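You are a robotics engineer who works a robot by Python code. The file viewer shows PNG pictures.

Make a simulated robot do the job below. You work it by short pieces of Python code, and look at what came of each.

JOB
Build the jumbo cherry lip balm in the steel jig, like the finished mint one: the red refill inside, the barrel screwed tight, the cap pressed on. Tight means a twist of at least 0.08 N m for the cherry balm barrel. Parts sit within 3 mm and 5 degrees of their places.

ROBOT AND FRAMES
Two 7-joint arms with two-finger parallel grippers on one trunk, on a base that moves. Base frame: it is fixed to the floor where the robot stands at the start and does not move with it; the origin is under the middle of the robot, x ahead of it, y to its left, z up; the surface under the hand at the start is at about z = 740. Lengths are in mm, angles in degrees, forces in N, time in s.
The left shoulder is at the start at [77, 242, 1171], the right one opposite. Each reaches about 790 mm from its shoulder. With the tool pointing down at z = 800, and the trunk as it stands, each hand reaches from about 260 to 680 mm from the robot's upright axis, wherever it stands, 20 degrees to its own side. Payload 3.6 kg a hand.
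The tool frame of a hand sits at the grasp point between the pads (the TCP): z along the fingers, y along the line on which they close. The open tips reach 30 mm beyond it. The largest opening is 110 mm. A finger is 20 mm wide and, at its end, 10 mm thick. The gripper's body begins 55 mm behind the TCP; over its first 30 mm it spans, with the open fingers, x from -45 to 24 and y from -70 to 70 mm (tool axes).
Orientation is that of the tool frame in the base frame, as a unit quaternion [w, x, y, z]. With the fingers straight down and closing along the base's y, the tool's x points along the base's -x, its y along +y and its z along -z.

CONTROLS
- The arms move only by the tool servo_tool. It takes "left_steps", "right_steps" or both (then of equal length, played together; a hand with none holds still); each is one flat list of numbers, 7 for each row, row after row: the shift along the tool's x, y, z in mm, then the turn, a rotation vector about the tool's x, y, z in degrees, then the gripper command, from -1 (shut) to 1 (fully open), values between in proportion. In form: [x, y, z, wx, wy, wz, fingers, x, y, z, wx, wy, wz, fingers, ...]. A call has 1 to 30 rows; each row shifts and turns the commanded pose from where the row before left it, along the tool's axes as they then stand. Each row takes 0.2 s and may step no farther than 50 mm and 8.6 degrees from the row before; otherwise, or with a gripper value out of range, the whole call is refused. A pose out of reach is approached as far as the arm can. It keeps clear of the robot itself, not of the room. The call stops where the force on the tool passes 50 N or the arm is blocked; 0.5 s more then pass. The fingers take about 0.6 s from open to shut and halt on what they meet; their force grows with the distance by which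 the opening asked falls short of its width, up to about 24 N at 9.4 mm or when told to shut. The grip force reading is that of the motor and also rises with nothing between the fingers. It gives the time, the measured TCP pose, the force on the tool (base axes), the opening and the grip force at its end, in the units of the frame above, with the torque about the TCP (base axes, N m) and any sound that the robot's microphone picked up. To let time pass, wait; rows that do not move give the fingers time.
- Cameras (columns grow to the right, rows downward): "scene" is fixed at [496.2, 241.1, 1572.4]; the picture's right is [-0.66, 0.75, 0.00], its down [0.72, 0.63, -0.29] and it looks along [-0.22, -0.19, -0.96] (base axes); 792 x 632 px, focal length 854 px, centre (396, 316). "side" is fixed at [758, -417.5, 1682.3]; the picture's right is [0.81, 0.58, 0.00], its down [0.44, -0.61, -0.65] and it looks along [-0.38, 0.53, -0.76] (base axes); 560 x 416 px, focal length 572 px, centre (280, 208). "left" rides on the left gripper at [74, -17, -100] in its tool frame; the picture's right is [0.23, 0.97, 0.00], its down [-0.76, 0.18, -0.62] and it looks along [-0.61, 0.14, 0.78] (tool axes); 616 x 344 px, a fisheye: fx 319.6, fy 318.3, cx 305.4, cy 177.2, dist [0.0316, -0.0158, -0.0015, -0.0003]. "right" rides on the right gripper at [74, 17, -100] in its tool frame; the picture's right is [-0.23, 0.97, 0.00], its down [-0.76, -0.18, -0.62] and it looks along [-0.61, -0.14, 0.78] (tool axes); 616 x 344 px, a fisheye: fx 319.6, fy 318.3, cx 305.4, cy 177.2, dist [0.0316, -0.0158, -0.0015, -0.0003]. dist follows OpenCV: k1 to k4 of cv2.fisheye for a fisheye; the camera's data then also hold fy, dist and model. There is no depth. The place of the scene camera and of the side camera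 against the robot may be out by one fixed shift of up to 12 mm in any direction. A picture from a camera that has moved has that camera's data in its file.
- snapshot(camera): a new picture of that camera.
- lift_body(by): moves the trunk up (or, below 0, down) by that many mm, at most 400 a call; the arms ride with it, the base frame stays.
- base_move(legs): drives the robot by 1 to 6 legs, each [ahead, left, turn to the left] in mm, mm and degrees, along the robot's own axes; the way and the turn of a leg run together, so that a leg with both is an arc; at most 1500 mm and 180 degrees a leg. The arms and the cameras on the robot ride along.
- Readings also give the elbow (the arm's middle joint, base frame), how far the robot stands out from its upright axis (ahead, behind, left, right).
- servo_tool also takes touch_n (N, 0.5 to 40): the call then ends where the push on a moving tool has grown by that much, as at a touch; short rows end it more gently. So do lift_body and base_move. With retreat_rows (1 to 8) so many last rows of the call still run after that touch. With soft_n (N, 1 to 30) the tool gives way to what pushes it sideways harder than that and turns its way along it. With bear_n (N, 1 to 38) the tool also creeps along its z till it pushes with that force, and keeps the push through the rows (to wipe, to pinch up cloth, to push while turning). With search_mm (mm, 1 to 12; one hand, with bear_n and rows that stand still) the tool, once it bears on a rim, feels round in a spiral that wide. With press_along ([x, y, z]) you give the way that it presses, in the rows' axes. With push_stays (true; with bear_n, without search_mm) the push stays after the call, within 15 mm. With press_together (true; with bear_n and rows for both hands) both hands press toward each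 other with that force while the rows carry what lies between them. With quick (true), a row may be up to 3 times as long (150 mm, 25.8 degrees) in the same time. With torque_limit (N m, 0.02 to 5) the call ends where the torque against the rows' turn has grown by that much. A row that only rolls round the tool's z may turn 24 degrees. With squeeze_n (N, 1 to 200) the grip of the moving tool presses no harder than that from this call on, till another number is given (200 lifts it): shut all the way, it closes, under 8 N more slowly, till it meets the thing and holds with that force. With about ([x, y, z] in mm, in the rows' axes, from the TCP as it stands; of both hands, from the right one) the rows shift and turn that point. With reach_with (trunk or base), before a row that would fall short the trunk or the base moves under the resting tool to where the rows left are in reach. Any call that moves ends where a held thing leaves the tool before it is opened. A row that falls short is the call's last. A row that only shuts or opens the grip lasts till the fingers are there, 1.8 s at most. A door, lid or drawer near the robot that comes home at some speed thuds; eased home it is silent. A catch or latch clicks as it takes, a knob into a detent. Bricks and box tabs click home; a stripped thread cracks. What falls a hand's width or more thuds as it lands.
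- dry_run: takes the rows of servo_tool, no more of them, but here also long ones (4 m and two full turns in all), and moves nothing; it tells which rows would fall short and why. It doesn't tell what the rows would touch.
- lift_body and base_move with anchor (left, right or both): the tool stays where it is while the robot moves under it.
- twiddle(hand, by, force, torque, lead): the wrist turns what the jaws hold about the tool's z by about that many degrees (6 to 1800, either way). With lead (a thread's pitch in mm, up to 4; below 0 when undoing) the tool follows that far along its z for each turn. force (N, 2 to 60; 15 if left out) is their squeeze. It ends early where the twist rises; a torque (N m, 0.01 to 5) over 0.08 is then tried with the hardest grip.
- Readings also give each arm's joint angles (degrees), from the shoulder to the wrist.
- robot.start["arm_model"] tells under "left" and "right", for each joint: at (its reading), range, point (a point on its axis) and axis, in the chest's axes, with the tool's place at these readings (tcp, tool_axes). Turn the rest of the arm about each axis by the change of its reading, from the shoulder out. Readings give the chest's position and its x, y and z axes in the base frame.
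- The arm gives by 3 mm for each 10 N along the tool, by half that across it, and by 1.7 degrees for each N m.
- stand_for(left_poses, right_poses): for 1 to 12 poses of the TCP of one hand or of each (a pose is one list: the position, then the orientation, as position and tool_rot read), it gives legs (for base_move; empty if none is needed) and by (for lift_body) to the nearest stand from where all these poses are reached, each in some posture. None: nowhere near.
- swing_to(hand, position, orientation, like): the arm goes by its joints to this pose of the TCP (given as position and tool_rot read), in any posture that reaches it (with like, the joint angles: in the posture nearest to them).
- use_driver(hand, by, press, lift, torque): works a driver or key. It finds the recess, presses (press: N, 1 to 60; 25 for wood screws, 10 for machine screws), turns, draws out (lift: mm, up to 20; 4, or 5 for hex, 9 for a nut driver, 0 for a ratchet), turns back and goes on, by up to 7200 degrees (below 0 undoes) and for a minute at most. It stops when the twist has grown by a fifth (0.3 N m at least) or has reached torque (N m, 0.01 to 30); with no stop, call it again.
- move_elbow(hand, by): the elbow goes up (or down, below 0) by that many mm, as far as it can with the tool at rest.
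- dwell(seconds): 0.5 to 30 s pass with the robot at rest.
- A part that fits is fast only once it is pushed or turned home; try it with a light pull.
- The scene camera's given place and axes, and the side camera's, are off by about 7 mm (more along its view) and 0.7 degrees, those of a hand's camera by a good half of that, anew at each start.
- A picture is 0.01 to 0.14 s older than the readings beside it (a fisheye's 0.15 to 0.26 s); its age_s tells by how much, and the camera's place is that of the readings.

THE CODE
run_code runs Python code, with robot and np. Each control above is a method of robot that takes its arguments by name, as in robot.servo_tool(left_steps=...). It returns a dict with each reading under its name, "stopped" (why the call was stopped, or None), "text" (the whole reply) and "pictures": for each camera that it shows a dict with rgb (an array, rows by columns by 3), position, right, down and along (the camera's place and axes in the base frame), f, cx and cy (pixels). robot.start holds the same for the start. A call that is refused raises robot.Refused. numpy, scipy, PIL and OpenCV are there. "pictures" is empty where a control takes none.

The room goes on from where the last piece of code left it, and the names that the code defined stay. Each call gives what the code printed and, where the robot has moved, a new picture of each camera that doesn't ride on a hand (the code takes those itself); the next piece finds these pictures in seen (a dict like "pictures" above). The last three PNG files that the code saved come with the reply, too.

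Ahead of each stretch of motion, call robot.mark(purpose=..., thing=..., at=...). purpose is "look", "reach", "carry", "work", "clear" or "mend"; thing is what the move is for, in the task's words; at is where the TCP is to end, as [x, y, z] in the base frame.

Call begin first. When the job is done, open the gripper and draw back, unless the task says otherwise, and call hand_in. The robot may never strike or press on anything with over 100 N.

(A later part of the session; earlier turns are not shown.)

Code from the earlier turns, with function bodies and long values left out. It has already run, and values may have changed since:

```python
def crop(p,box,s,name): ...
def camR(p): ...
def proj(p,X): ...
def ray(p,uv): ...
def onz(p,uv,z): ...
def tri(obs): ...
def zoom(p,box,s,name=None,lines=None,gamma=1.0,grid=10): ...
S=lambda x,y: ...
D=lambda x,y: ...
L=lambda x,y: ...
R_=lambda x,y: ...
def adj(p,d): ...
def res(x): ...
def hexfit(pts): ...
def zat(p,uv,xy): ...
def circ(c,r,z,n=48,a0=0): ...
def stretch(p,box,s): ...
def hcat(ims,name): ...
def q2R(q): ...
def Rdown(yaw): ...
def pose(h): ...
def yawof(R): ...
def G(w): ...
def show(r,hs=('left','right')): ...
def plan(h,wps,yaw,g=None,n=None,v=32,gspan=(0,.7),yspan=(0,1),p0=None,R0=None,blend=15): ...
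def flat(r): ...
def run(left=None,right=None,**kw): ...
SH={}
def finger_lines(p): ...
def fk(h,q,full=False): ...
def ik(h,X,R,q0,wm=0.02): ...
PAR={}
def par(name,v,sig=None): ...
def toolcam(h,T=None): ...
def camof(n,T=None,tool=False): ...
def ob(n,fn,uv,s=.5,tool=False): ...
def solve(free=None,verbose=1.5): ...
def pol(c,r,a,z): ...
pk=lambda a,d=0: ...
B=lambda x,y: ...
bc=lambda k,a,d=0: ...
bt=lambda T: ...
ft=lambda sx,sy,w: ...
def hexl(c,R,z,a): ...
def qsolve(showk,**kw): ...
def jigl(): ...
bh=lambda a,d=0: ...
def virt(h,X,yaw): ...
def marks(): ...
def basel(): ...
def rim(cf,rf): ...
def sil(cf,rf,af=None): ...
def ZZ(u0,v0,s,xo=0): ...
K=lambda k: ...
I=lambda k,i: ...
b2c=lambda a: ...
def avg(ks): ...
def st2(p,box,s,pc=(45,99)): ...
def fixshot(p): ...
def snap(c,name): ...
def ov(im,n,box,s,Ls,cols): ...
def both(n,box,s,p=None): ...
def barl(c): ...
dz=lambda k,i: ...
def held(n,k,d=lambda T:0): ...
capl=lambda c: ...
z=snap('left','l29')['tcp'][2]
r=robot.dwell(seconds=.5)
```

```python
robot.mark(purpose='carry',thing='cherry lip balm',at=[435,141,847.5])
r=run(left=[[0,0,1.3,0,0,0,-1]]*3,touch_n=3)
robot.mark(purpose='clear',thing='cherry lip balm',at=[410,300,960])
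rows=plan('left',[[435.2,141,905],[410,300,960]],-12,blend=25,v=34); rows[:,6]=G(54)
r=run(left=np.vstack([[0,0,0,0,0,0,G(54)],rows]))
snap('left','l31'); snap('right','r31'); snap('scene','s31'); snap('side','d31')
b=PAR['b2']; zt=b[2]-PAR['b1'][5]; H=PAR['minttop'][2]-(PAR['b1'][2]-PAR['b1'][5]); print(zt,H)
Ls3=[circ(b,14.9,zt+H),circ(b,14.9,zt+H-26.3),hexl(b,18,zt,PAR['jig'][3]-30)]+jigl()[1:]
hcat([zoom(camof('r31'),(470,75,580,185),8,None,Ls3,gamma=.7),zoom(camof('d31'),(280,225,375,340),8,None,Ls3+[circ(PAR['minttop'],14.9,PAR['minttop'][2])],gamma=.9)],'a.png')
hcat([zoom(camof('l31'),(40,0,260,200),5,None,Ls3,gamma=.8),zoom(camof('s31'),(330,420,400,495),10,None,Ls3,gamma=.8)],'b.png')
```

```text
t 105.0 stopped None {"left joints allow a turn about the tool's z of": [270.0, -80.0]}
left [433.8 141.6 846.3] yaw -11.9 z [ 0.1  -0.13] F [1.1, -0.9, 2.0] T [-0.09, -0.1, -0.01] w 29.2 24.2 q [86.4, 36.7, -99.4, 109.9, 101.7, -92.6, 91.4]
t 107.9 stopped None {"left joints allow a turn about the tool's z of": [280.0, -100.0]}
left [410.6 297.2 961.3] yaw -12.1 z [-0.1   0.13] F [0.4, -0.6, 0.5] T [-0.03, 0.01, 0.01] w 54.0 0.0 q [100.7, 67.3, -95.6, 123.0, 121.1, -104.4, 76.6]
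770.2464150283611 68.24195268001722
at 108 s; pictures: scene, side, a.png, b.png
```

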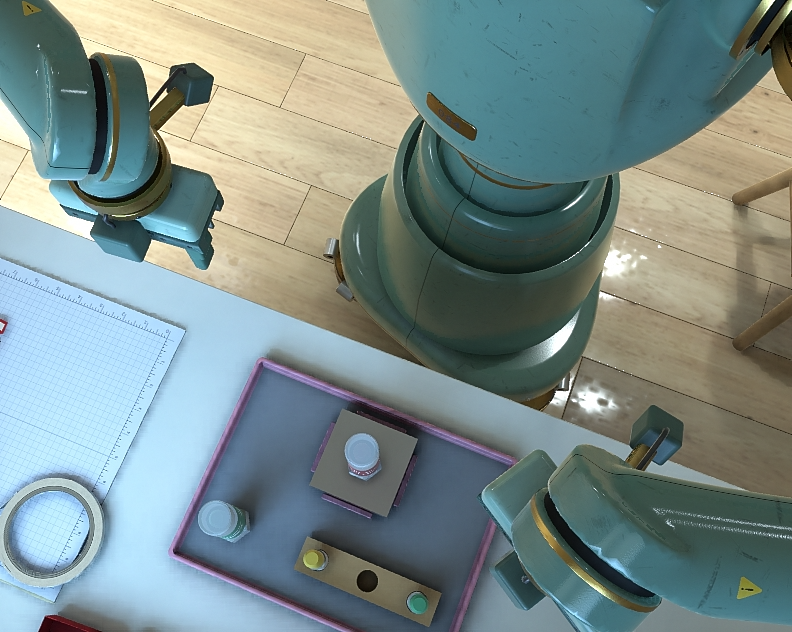

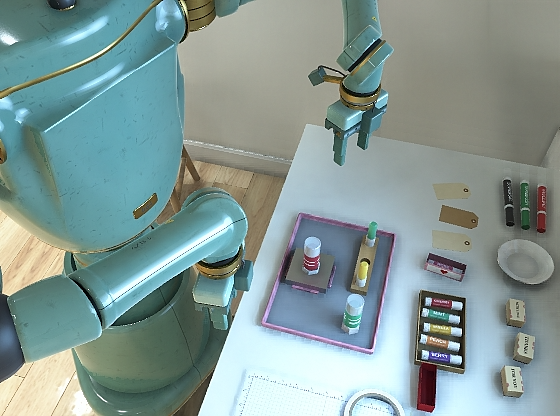

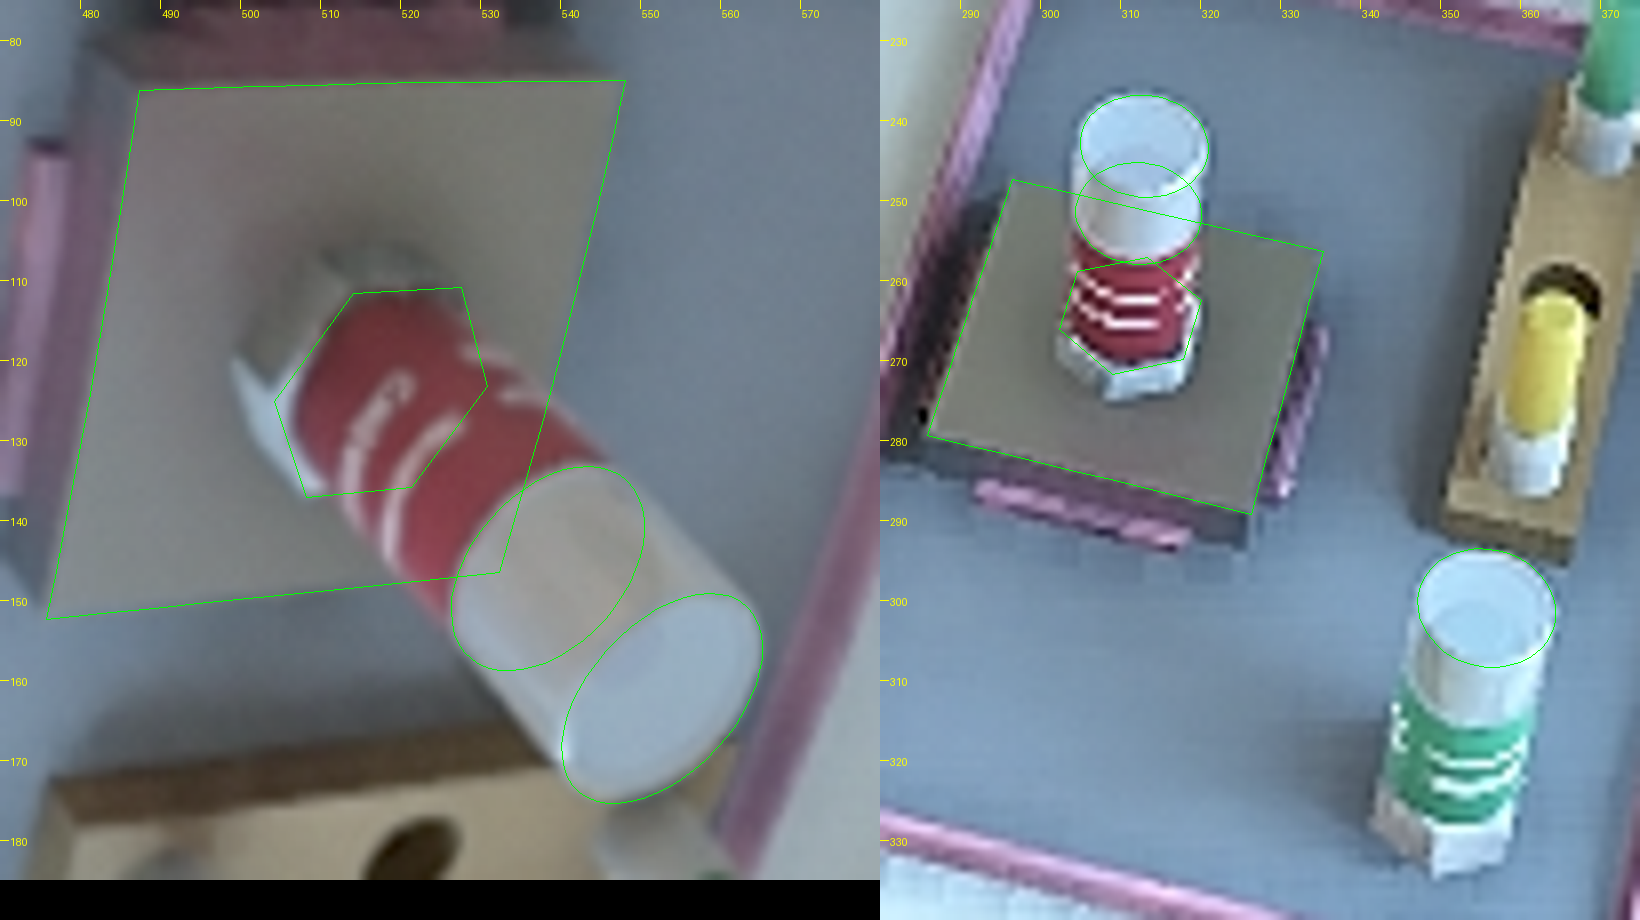

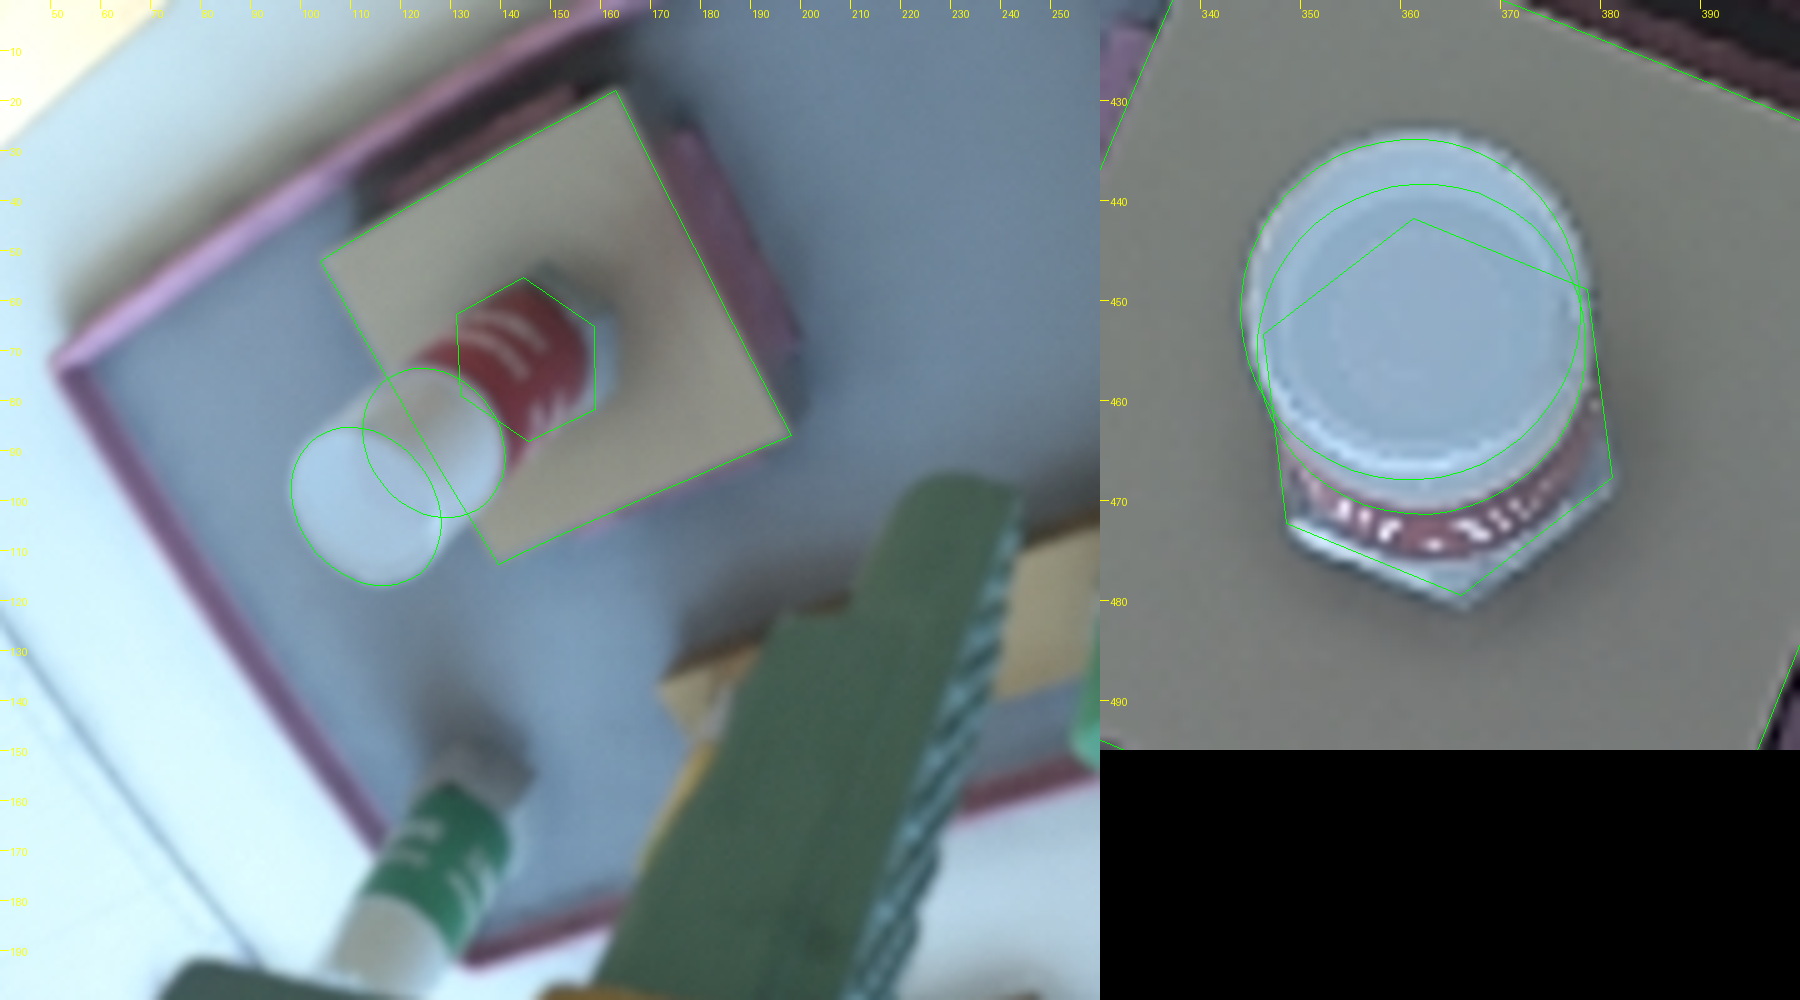

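Request:
hand_in()

```text
Handed in.
```

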